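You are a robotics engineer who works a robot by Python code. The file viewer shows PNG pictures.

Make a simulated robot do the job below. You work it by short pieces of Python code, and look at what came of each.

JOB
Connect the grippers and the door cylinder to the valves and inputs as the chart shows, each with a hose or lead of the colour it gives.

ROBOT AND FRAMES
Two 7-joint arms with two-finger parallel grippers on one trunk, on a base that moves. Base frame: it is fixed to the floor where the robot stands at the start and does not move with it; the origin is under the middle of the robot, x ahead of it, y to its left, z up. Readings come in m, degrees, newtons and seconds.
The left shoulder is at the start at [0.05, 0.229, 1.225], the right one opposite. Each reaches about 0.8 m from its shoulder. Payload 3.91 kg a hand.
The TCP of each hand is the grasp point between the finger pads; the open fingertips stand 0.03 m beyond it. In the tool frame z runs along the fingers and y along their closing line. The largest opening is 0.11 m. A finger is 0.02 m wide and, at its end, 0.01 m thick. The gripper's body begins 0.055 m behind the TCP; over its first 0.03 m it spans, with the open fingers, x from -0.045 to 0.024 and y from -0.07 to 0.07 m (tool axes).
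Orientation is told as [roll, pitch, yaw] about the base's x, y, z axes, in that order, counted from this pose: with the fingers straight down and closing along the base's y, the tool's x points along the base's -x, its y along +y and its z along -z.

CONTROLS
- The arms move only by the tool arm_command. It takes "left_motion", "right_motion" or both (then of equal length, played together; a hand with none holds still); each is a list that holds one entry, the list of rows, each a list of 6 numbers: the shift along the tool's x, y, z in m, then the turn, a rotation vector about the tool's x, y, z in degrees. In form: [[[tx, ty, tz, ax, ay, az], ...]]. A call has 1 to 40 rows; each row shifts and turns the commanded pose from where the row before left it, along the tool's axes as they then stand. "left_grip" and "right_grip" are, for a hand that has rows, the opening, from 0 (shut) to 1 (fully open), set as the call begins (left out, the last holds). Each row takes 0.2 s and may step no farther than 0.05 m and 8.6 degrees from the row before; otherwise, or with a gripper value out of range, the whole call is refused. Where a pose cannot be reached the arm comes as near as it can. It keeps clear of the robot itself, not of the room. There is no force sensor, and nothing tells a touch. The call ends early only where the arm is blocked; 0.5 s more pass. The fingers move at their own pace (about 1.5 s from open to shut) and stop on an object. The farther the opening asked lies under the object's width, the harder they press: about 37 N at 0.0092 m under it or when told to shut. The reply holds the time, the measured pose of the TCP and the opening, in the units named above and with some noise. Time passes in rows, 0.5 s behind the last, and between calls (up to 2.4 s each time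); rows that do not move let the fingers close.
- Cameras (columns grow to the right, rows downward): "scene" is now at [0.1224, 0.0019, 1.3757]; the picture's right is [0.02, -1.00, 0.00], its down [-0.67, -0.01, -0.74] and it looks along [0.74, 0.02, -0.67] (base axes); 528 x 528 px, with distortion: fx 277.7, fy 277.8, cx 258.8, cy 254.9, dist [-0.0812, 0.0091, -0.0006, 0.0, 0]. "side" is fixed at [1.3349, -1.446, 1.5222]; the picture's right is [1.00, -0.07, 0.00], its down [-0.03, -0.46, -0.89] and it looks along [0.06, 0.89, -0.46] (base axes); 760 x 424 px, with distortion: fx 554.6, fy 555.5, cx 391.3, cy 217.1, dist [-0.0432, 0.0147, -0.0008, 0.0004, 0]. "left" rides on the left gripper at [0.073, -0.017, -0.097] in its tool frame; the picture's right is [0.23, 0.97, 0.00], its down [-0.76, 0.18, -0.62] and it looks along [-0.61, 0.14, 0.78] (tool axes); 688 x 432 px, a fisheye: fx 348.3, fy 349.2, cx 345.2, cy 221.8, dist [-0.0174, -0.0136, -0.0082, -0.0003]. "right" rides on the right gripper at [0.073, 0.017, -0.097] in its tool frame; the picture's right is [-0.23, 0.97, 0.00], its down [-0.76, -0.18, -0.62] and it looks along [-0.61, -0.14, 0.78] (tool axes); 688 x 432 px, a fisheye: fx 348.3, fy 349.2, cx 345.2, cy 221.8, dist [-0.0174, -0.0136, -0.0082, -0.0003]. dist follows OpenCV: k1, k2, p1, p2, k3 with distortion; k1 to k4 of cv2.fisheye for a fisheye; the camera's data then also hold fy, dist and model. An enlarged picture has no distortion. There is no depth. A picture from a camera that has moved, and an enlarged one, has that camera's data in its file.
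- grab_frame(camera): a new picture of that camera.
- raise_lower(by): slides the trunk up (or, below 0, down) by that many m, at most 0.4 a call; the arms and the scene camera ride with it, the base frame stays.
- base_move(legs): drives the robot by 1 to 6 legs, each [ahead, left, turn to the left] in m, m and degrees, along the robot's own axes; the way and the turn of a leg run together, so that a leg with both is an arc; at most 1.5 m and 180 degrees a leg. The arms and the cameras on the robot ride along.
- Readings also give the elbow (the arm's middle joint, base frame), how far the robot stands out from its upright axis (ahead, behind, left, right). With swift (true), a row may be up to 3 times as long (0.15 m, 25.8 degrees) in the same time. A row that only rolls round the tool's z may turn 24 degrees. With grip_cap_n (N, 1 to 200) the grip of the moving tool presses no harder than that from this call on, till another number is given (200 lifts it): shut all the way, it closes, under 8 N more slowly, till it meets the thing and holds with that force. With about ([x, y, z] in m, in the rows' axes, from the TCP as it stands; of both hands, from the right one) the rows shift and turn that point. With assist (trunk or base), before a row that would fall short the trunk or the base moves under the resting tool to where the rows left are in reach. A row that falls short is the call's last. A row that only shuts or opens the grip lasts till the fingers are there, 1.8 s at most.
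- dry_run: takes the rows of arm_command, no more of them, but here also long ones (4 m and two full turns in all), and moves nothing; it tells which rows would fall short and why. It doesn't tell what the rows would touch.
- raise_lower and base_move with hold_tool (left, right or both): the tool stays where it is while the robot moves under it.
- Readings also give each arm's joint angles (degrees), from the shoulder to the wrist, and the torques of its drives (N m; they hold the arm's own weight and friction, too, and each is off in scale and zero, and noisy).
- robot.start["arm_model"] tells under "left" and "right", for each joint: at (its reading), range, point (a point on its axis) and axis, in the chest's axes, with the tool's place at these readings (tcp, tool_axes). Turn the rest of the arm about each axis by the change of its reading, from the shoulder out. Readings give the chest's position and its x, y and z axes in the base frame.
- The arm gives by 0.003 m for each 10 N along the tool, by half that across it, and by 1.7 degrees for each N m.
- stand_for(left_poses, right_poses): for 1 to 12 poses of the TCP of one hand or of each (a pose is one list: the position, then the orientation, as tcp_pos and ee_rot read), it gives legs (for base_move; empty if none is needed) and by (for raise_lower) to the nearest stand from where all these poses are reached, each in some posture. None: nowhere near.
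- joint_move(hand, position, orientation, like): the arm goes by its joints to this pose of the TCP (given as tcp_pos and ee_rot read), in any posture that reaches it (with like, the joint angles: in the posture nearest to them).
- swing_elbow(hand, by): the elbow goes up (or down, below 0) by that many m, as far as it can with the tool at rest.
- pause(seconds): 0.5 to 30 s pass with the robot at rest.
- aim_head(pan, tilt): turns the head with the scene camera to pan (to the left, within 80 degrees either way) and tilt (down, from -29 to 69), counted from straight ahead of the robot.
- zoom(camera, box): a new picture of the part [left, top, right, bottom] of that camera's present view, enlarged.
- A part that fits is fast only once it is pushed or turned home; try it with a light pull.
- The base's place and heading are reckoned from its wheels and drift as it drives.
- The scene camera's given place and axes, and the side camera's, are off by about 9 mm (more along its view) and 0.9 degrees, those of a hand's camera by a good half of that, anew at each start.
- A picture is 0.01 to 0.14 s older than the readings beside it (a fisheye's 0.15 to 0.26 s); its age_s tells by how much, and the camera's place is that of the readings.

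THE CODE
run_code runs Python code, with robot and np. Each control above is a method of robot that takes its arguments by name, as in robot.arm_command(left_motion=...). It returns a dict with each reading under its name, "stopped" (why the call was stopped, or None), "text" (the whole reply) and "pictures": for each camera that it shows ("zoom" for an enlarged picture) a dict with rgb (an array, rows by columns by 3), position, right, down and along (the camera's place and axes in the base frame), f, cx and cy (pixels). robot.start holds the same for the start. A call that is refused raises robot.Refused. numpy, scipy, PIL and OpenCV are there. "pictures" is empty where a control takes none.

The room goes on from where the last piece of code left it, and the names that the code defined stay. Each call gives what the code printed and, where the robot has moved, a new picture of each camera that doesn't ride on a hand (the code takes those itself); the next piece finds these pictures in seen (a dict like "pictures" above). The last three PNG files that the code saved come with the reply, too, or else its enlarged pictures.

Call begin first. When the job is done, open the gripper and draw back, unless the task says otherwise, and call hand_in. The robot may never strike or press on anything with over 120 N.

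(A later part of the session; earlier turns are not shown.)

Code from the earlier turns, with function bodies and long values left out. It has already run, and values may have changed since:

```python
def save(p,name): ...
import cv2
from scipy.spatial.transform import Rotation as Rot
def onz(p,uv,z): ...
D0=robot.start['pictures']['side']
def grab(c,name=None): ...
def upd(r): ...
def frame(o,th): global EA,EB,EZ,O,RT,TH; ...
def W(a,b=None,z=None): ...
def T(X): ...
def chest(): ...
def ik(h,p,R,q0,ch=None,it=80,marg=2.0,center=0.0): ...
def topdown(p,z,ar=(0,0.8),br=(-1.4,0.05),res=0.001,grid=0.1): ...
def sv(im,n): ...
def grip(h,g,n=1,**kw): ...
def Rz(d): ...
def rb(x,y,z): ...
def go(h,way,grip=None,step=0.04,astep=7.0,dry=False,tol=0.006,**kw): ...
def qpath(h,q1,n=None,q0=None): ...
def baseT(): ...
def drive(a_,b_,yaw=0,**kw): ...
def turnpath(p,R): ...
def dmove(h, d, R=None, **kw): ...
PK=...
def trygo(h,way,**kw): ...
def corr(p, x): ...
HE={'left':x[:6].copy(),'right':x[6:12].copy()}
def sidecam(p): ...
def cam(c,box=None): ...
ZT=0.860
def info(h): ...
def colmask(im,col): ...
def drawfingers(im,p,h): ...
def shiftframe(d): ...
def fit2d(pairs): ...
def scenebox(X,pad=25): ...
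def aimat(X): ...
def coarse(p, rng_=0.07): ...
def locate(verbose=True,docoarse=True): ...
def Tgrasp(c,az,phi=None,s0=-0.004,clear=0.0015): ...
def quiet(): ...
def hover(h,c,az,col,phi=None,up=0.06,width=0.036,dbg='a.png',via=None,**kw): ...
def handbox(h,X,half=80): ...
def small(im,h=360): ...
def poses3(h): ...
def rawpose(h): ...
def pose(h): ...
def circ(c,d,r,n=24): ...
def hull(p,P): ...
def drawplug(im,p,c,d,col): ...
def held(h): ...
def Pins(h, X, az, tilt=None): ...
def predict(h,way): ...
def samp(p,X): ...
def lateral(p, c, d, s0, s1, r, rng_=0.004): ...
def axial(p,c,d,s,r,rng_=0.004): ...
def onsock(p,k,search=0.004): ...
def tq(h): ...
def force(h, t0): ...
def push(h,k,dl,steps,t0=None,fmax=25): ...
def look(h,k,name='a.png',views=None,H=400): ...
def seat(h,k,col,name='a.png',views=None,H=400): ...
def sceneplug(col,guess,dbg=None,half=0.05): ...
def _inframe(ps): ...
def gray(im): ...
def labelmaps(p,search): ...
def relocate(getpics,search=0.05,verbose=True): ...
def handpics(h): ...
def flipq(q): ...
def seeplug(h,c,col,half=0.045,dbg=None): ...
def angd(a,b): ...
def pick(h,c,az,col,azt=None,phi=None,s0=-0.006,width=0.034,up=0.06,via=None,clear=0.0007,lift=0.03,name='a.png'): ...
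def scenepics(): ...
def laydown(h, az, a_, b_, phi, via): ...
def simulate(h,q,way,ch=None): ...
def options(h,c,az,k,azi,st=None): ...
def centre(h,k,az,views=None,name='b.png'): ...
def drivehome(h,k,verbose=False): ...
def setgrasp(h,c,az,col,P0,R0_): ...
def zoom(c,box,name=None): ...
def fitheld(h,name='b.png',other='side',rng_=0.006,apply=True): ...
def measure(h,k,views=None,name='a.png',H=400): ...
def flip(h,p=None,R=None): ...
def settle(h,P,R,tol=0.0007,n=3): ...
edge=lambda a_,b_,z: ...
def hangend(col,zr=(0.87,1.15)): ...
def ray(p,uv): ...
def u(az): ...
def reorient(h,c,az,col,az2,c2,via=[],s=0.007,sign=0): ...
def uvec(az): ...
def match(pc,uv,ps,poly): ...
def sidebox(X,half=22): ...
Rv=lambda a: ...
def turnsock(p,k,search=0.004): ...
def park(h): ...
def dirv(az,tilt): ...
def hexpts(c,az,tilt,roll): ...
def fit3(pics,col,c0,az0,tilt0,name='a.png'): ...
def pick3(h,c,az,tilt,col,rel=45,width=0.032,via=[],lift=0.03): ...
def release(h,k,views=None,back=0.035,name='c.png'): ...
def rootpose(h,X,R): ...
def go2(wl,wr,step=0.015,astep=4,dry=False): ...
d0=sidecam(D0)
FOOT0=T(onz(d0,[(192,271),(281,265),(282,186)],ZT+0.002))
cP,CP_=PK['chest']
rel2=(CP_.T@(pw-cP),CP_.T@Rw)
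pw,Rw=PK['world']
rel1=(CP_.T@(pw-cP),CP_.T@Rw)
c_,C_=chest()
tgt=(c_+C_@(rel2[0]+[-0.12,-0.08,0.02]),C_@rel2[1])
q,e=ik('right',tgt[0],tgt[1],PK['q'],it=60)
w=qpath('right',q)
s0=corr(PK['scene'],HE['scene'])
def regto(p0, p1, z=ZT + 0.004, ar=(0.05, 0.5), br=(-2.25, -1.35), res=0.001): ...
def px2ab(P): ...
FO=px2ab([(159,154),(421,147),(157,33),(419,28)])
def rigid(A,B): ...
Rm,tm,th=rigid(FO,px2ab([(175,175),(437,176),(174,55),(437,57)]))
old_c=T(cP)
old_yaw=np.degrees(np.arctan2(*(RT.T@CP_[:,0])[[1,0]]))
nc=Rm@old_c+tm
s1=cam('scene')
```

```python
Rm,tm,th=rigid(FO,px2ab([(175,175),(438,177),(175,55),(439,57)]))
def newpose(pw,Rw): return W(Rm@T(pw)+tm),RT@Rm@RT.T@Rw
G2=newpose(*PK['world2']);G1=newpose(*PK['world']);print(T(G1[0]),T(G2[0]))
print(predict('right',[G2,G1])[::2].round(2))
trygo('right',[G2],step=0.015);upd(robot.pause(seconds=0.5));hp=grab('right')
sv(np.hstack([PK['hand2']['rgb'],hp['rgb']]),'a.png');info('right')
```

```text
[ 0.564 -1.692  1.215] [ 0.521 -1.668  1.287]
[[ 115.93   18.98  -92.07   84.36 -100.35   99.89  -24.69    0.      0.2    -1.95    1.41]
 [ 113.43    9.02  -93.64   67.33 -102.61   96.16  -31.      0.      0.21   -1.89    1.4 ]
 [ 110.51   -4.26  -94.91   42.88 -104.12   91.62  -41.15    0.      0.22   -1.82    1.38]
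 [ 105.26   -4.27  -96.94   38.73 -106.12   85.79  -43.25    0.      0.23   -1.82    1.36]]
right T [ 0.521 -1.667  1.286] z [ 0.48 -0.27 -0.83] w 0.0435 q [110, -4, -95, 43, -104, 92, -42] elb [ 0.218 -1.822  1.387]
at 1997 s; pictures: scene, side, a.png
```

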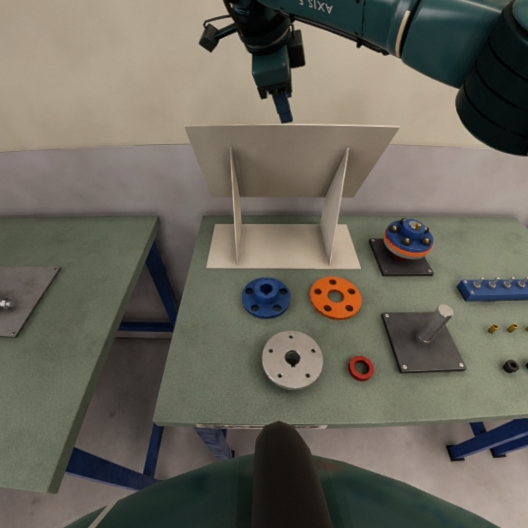

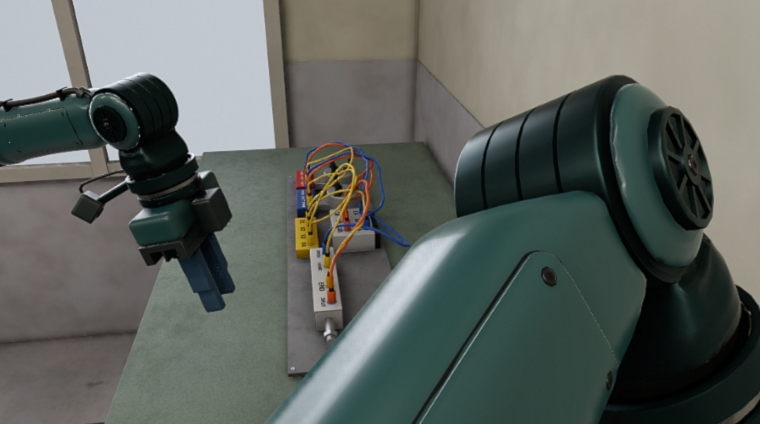

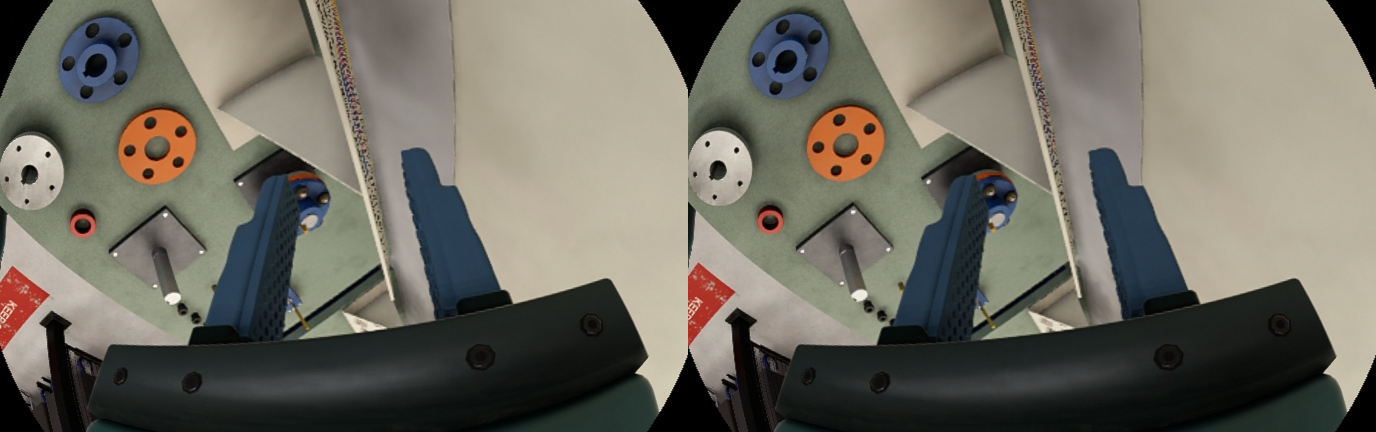

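```python
go('right',[G1],step=0.012);upd(robot.pause(seconds=0.5));hp=grab('right');sv(np.hstack([PK['hand']['rgb'],hp['rgb']]),'a.png')
grip('right',0,grip_cap_n=200);info('right');t0=tq('right');GP=pose('right');sA=cam('scene')
go('right',[(GP[0]+[0,0,0.025],GP[1])],step=0.006);upd(robot.pause(seconds=1));info('right');print(force('right',t0));save(grab('right'),'b.png')
```

```text
right T [ 0.564 -1.693  1.216] z [ 0.49 -0.27 -0.83] w 0.0028 q [103, -4, -98, 36, -107, 83, -44] elb [ 0.229 -1.824  1.34 ]
right T [ 0.563 -1.693  1.24 ] z [ 0.48 -0.27 -0.83] w 0.0027 q [105, -6, -97, 32, -106, 84, -48] elb [ 0.225 -1.81   1.351]
[ 3.015 -0.898  3.937]
at 2003 s; pictures: scene, side, a.png, b.png
```

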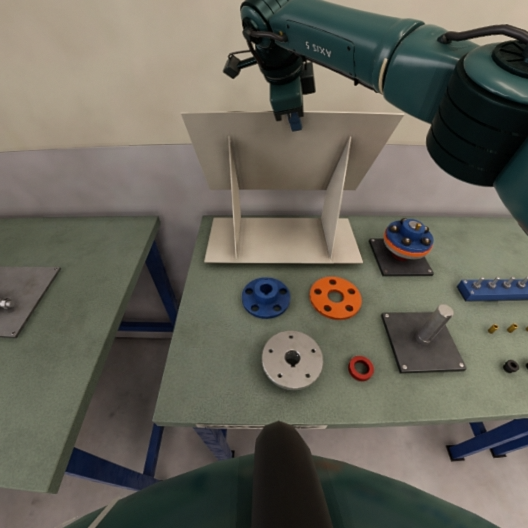

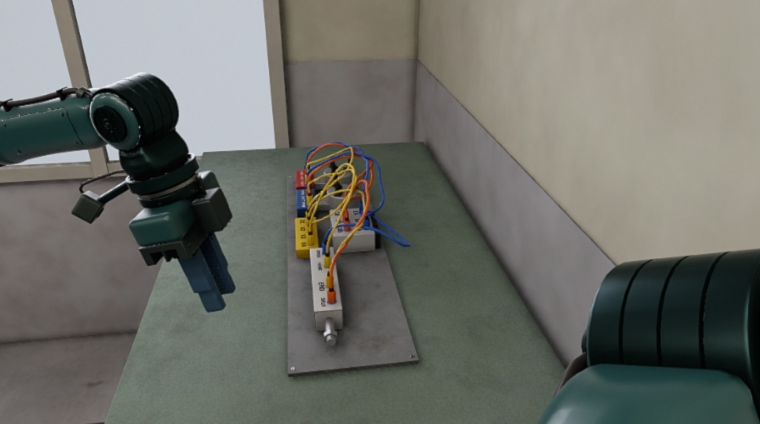

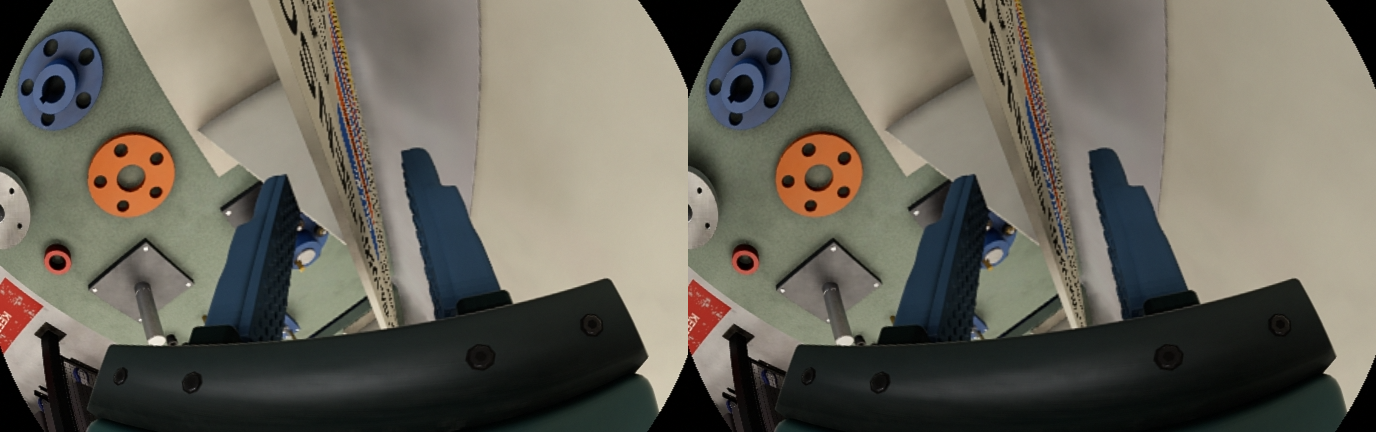

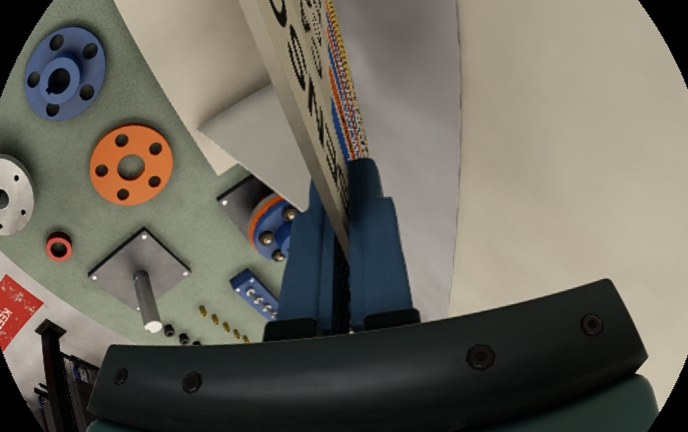

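```python
p,R=pose('right');tp=T(p)
way=[(W(tp+[-0.02,0,0.05]),R),(W(tp+[-0.09,0.01,0.10]),R)]
print(predict('right',way)[-1].round(1));trygo('right',way,step=0.01);info('right')
sB=cam('scene');save(sB,'a.png')
drive(-0.58,-1.635,0);info('right')
```

```text
[ 117.2    3.5  -91.8   57.8 -100.5   99.3  -35.5    0.     0.2   -1.9    1.4]
right T [ 0.473 -1.684  1.34 ] z [ 0.48 -0.27 -0.83] w 0.0027 q [117, 4, -92, 58, -100, 99, -36] elb [ 0.206 -1.861  1.415]
base [-0.596 -1.641 -0.736]
right T [-0.003 -1.69   1.34 ] z [ 0.48 -0.27 -0.83] w 0.0027 q [117, 4, -92, 58, -100, 99, -36] elb [-0.272 -1.867  1.42 ]
at 2009 s; pictures: scene, side, a.png
```

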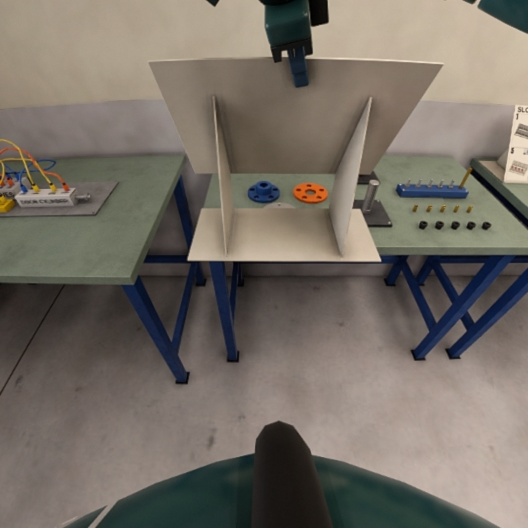

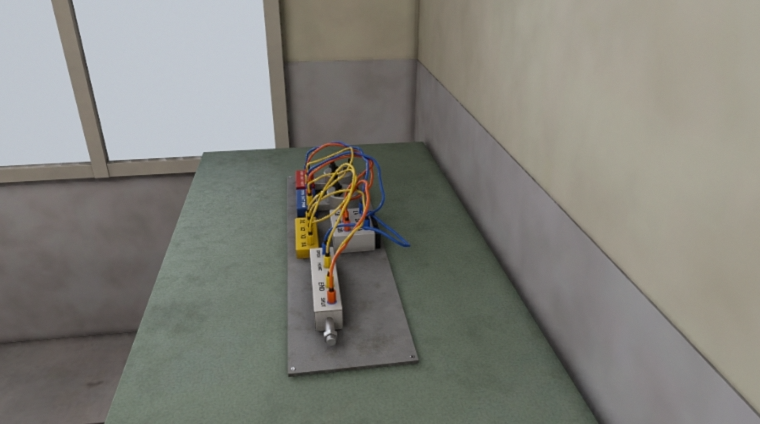

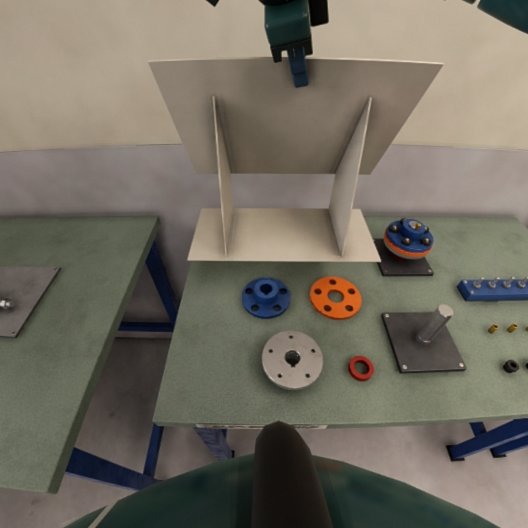

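```python
drive(-0.62,-0.75,0);p,R=pose('right');C=chest()[1]
Rs=Rz(-180)@R;ps_=rb(0.485,-0.088,1.27);fw=turnpath(ps_,Rs);w=fw[::-1]+[(ps_,Rs)]
S=predict('right',w);print(S[::4].round(1));t=go('right',w,astep=5.1,dry=True)['text'];print(t)
if 'short' not in t:
    go('right',w[:1],step=0.012);go('right',w[1:],astep=3.4);info('right')
```

```text
base [-0.631 -0.73   0.364]
[[ 118.2    8.6  -91.1   67.3  -99.4  101.1  -31.2    0.    -0.3   -1.     1.4]
 [ 119.7   16.   -90.9   82.7  -96.   108.7  -14.6    0.    -0.3   -1.     1.4]
 [ 122.1   13.   -98.    80.3  -88.5  113.     4.1    0.    -0.3   -1.     1.4]
 [ 126.2    9.5 -109.1   76.8  -75.6  113.    21.1    0.    -0.3   -1.     1.5]
 [ 128.     6.4 -118.2   72.8  -62.9  113.    36.6    0.    -0.3   -1.     1.5]
 [ 129.     3.4 -127.3   67.1  -49.5  113.    49.7    0.    -0.3   -1.     1.5]
 [ 130.4   -0.9 -139.7   59.6  -33.1  113.    59.7    0.    -0.3   -0.9    1.5]
 [ 129.5   -0.9 -145.    55.4  -21.3  113.    74.8    0.    -0.3   -0.9    1.5]
 [ 127.2    1.3 -145.    51.8  -13.5  112.6   93.1    0.    -0.3   -1.     1.5]
 [ 127.9    4.8 -145.    54.    -6.6  106.2  111.3    0.    -0.3   -1.     1.5]]
every row is in reach
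right T [-0.143 -0.815  1.27 ] z [-0.49  0.27 -0.83] w 0.0027 q [122, 13, -127, 56, -19, 103, 129] elb [-0.312 -1.011  1.436]
at 2032 s; pictures: scene, side
```

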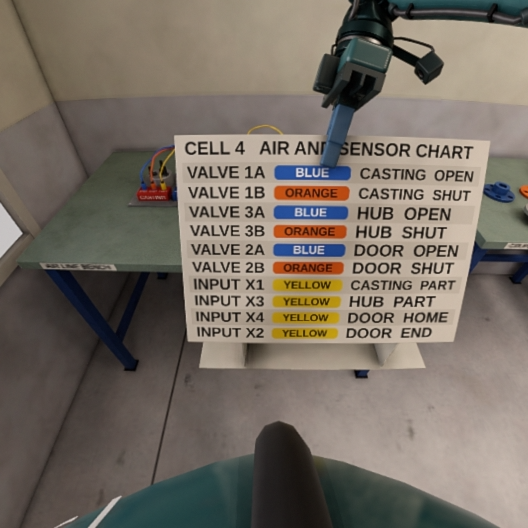

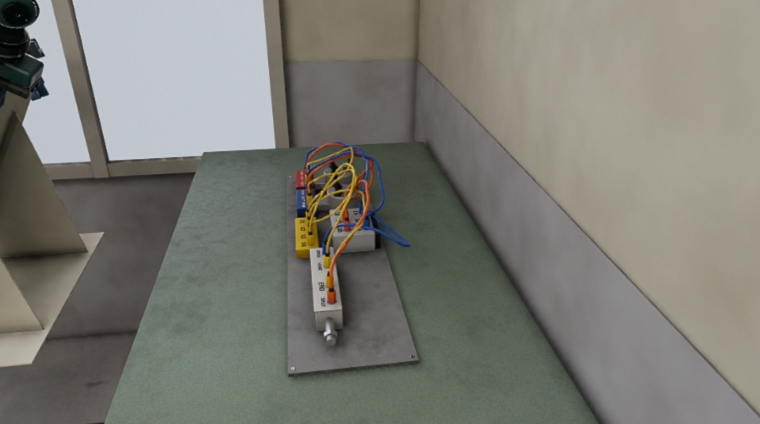

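```python
p,R=pose('right');way=[(rb(0.47,0.01,1.265),R)]
print(predict('right',way+[(rb(0.49,0.02,1.216),R)])[::2].round(1));trygo('right',way,step=0.012)
drive(-0.63,-0.52,0);drive(-0.34,-0.52,0);upd(robot.pause(seconds=1));info('right');info('left')
sd=cam('side',[120,150,320,300]);save(sd,'a.png')
```

```text
[[ 122.    10.5 -126.2   56.1  -17.5  101.6  131.2    0.    -0.3   -1.     1.4]
 [ 121.2    5.  -124.7   54.4  -15.6   99.3  134.7    0.    -0.3   -1.     1.4]
 [ 117.5    0.3 -124.8   50.1  -15.7   97.5  134.8    0.    -0.3   -0.9    1.4]]
base [-0.629 -0.524  0.564]
base [-0.335 -0.522  0.064]
right T [ 0.13  -0.51   1.264] z [-0.48  0.27 -0.83] w 0.0027 q [120, 2, -123, 53, -16, 98, 137] elb [-0.016 -0.744  1.43 ]
left T [ 0.018 -0.122  1.18 ] z [ 0.25 -0.07 -0.97] w 0.0218 q [69, 94, -53, 122, 96, -88, 14] elb [-0.291  0.017  1.29 ]
at 2040 s; pictures: scene, side, a.png
```

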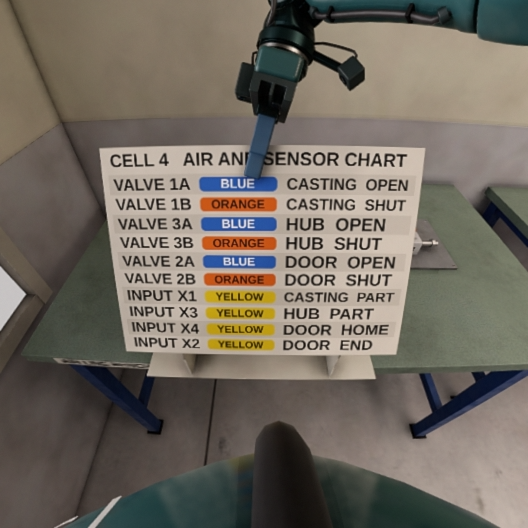

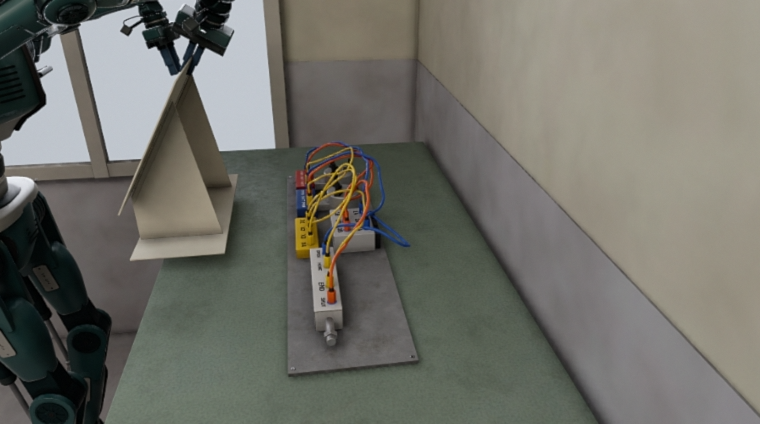

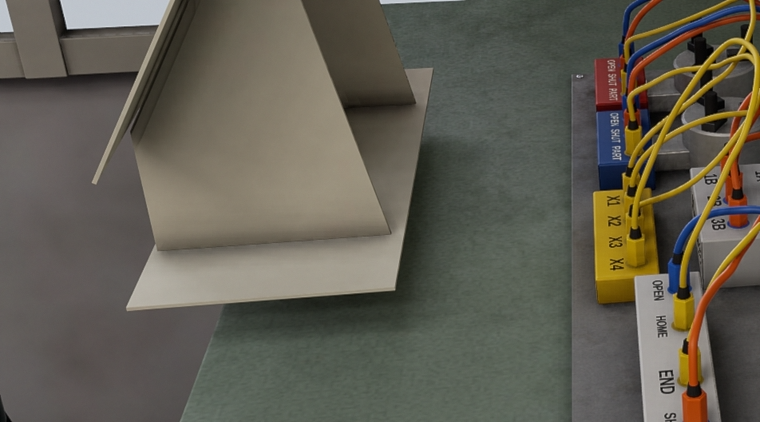

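```python
def footerr(p,uv):
    z=ZT+0.002+pose('right')[0][2]-GP[0][2];F=T(onz(p,uv,z));print(F.round(4));return F
F=footerr(sd,[(126,308),(395,288),(433,68)])
Rf,tf,thf=rigid(F[:,:2],FOOT0[:,:2]);tp=T(pose('right')[0]);print('turn',thf,'shift',Rf@tp+tf-tp,'corner',FOOT0-F)
sh=Rf@tp+tf-tp;b0=baseT();drive(b0[0]+sh[0]-0.02,b0[1]+np.clip(sh[1],-0.03,0.02),0)
p,R=pose('right');go('right',[(p+[0,0,-0.028],Rz(thf)@R)],step=0.008);upd(robot.pause(seconds=1));info('right')
sd=cam('side',[160,165,330,290]);save(sd,'a.png')
```

```text
[[-0.016 -0.713  0.91 ]
 [ 0.174 -0.712  0.91 ]
 [ 0.17  -0.29   0.91 ]]
turn -0.4858828288309916 shift [ 0.115  0.013 -0.   ] corner [[ 0.115  0.016 -0.048]
 [ 0.113  0.013 -0.048]
 [ 0.116  0.011 -0.048]]
base [-0.241 -0.509  0.264]
right T [ 0.228 -0.495  1.236] z [-0.48  0.27 -0.83] w 0.0027 q [119, 3, -124, 56, -17, 94, 136] elb [ 0.087 -0.735  1.42 ]
at 2044 s; pictures: scene, side, a.png
```

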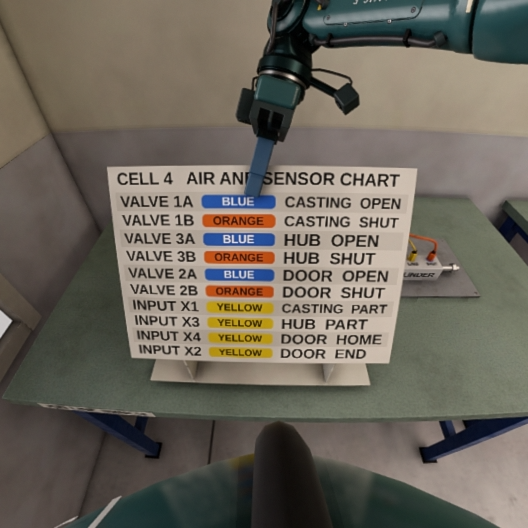

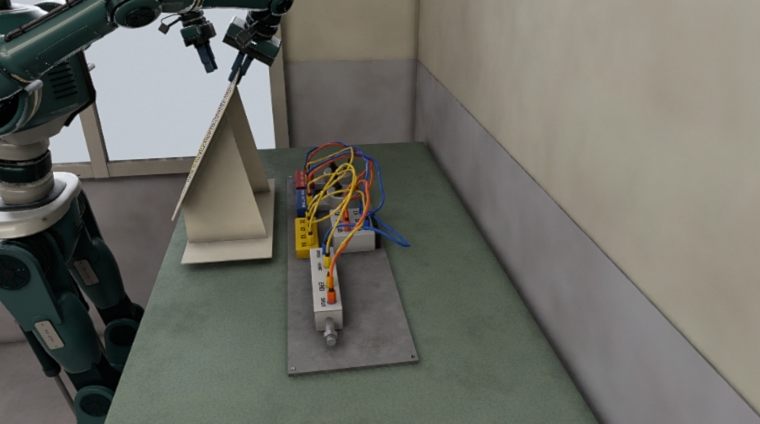

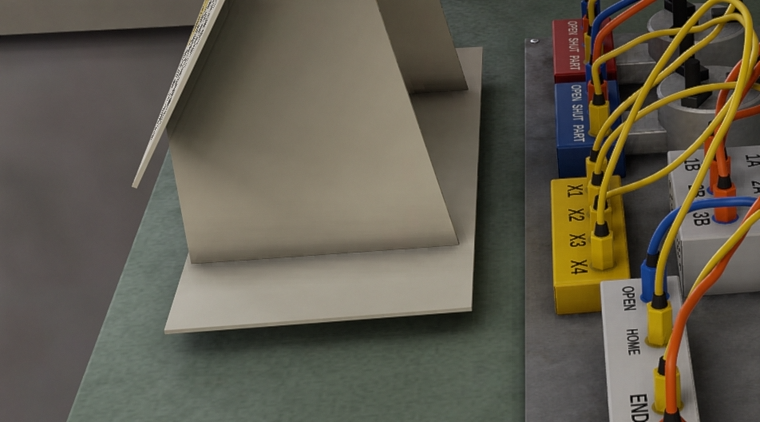

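```python
F=footerr(sd,[(165,330),(472,307),(482,47)])
Rf,tf,thf=rigid(F[:,:2],FOOT0[:,:2]);p,R=pose('right');tp=T(p);sh=Rf@tp+tf-tp;print('turn',thf,'shift',sh)
if np.linalg.norm(sh)<0.035:
    tgt=tp+sh+[-0.001,0,0];tgt[2]=GP[0][2]+0.008;go('right',[(W(tgt),Rz(thf)@R)],step=0.005);upd(robot.pause(seconds=0.5));t0=tq('right')
    for i in range(8):
        dmove('right',[0,0,-0.002]);Fz=force('right',t0);print(round(pose('right')[0][2]-GP[0][2],4),Fz.round(1),tq('right'))
        if Fz[2]<-4.5 or pose('right')[0][2]<GP[0][2]-0.003: break
sd=cam('side',[160,165,330,290]);save(sd,'a.png')
```

```text
[[ 0.079 -0.694  0.882]
 [ 0.269 -0.694  0.882]
 [ 0.267 -0.273  0.882]]
turn -0.1917809557408609 shift [ 0.019 -0.005  0.   ]
0.005 [-0.5  0.2 -1.2] [15.71  3.15  4.83 -3.44  1.17  0.52 -0.01]
0.0033 [-0.2  0.3 -1.3] [15.63  3.12  5.46 -3.41  1.08  0.47 -0.06]
0.0016 [-0.3 -0.1 -0. ] [16.15  2.97  5.36 -3.86  1.17  0.6   0.01]
-0.0002 [-0.7  0.  -1.4] [15.63  2.41  4.65 -3.66  1.13  0.59 -0.01]
0.0001 [-0.2 -1.6 -5.9] [14.12  2.43  3.38 -2.97  0.39  0.55 -0.1 ]
at 2048 s; pictures: scene, side, a.png
```

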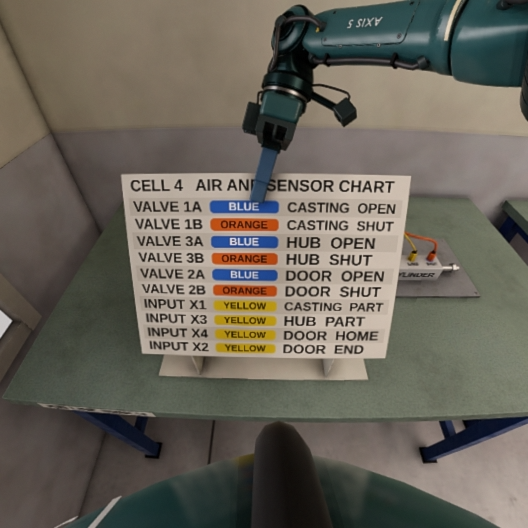

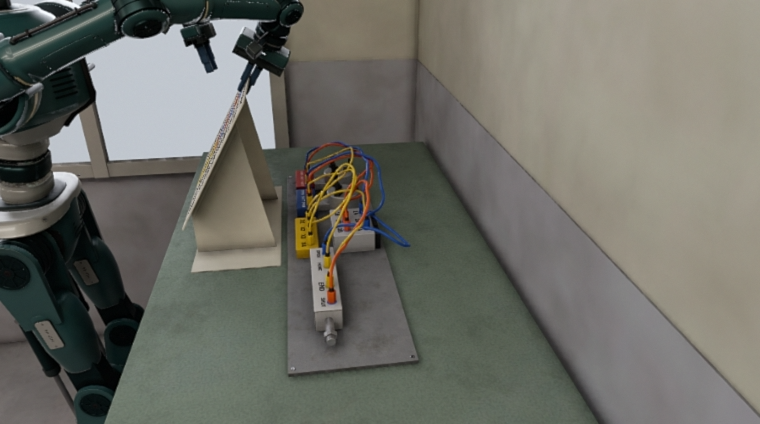

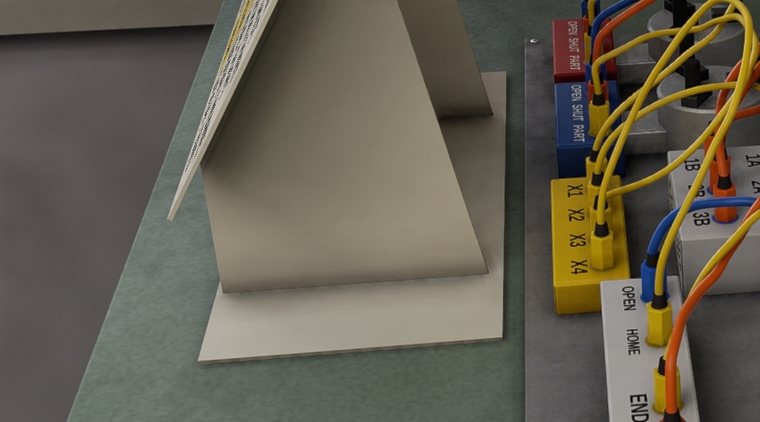

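```python
p,R=pose('right');way=[(p-0.075*R[:,2],R)]
print(predict('right',way)[-1].round(1));print(go('right',way,dry=True)['text'])
grip('right',0.4);trygo('right',way,step=0.01);upd(robot.pause(seconds=0.5));info('right')
p,R=pose('right');way=[(p+[0,0,0.03]-0.03*EA-0.05*EB,R)]
print(predict('right',way)[-1].round(1));print(go('right',way,dry=True)['text']);save(grab('right'),'a.png')
```

```text
[ 115.1   -7.6 -138.9   24.7   -5.2  113.   125.6    0.     0.1   -0.7    1.4]
every row is in reach
right T [ 0.28  -0.521  1.278] z [-0.48  0.27 -0.84] w 0.0443 q [114, -9, -142, 22, -2, 115, 125] elb [ 0.092 -0.674  1.391]
[ 127.7    2.8 -142.3   46.8   -2.6  107.4  123.7    0.     0.1   -0.7    1.5]
every row is in reach
at 2052 s; pictures: scene, side, a.png
```

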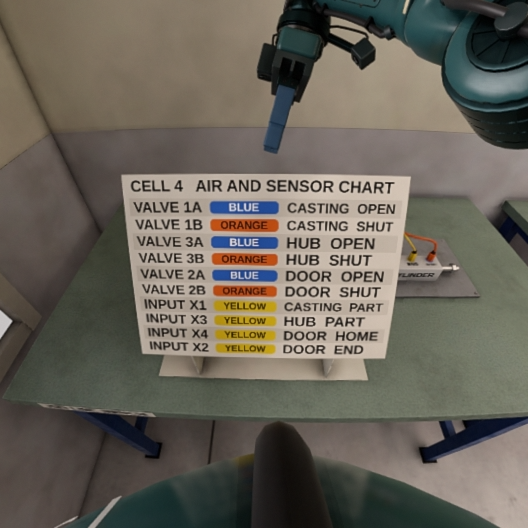

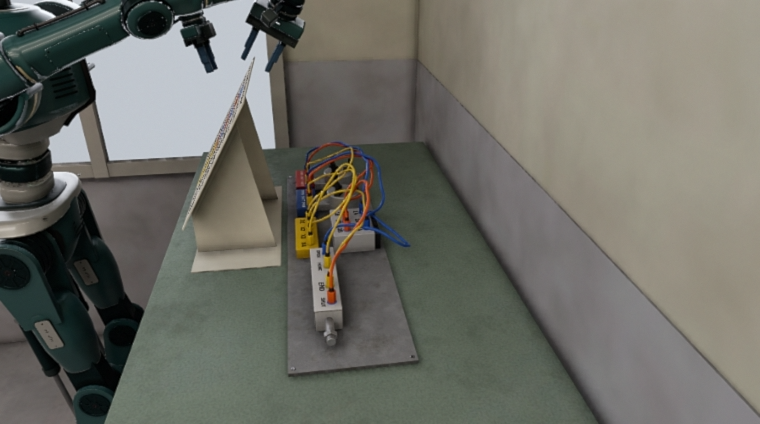

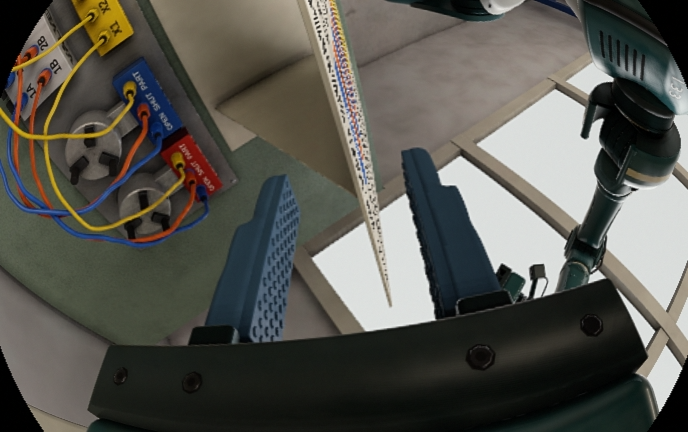

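```python
p,R=pose('right');way=[(p+[0,0,0.03]-0.025*EA-0.05*EB,R),(p+[0,0,0.055]-0.06*EA-0.08*EB,R)]
print(predict('right',way)[-1].round(1))
if trygo('right',way,step=0.01):
    info('right');b0=baseT();drive(b0[0]-0.33,b0[1],0);drive(b0[0]-0.33,-0.72,0)
    trygo('right',[(rb(0.38,-0.30,1.28),chest()[1]@Rot.from_euler('y',0,degrees=True).as_matrix()@chest()[1].T@pose('right')[1])])
    grip('right',1);grip('left',1);upd(robot.aim_head(pan=10,tilt=35));upd(robot.pause(seconds=2));info('right');info('left')
s_=grab('side');sv(np.hstack([D0['rgb'][20:330,140:470],s_['rgb'][20:330,140:470],(D0['rgb'][20:330,140:470]//2+s_['rgb'][20:330,140:470]//2)]),'a.png')
save(cam('side',[255,125,455,325]),'b.png')
```

```text
[ 135.7    9.1 -142.8   58.5   -3.   105.8  124.     0.     0.    -0.8    1.5]
right T [ 0.225 -0.601  1.334] z [-0.48  0.27 -0.83] w 0.0443 q [130, 13, -128, 56, -14, 108, 132] elb [ 0.053 -0.793  1.462]
base [-0.582 -0.506  0.164]
base [-0.57  -0.716  0.064]
right T [-0.188 -1.015  1.278] z [-0.48  0.27 -0.83] w 0.1102 q [138, 52, -130, 88, -34, 110, 127] elb [-0.373 -1.18   1.42 ]
left T [-0.211 -0.316  1.179] z [ 0.25 -0.07 -0.97] w 0.11 q [69, 94, -53, 122, 96, -88, 14] elb [-0.524 -0.179  1.296]
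at 2068 s; pictures: scene, side, a.png, b.png
```

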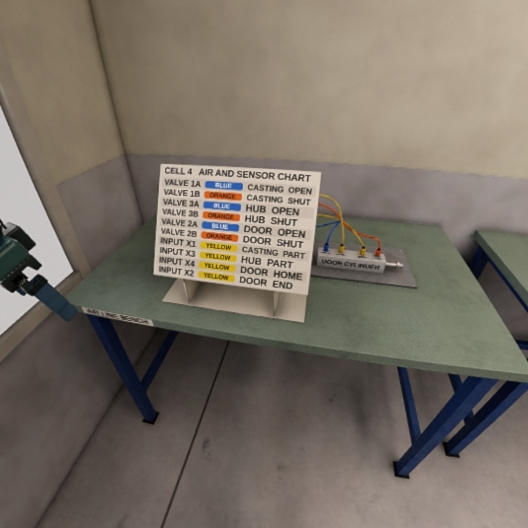

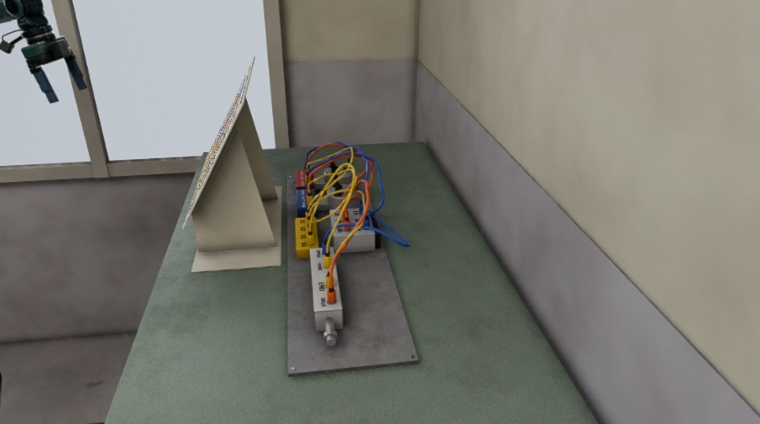

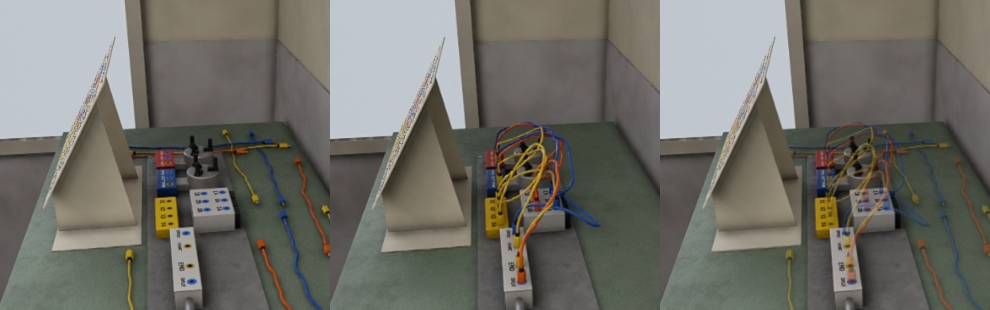

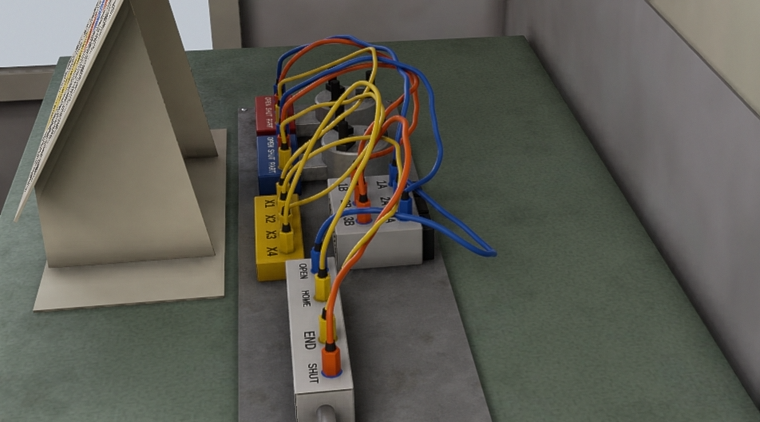

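Request:
hand_in()

```text
Handed in.
```

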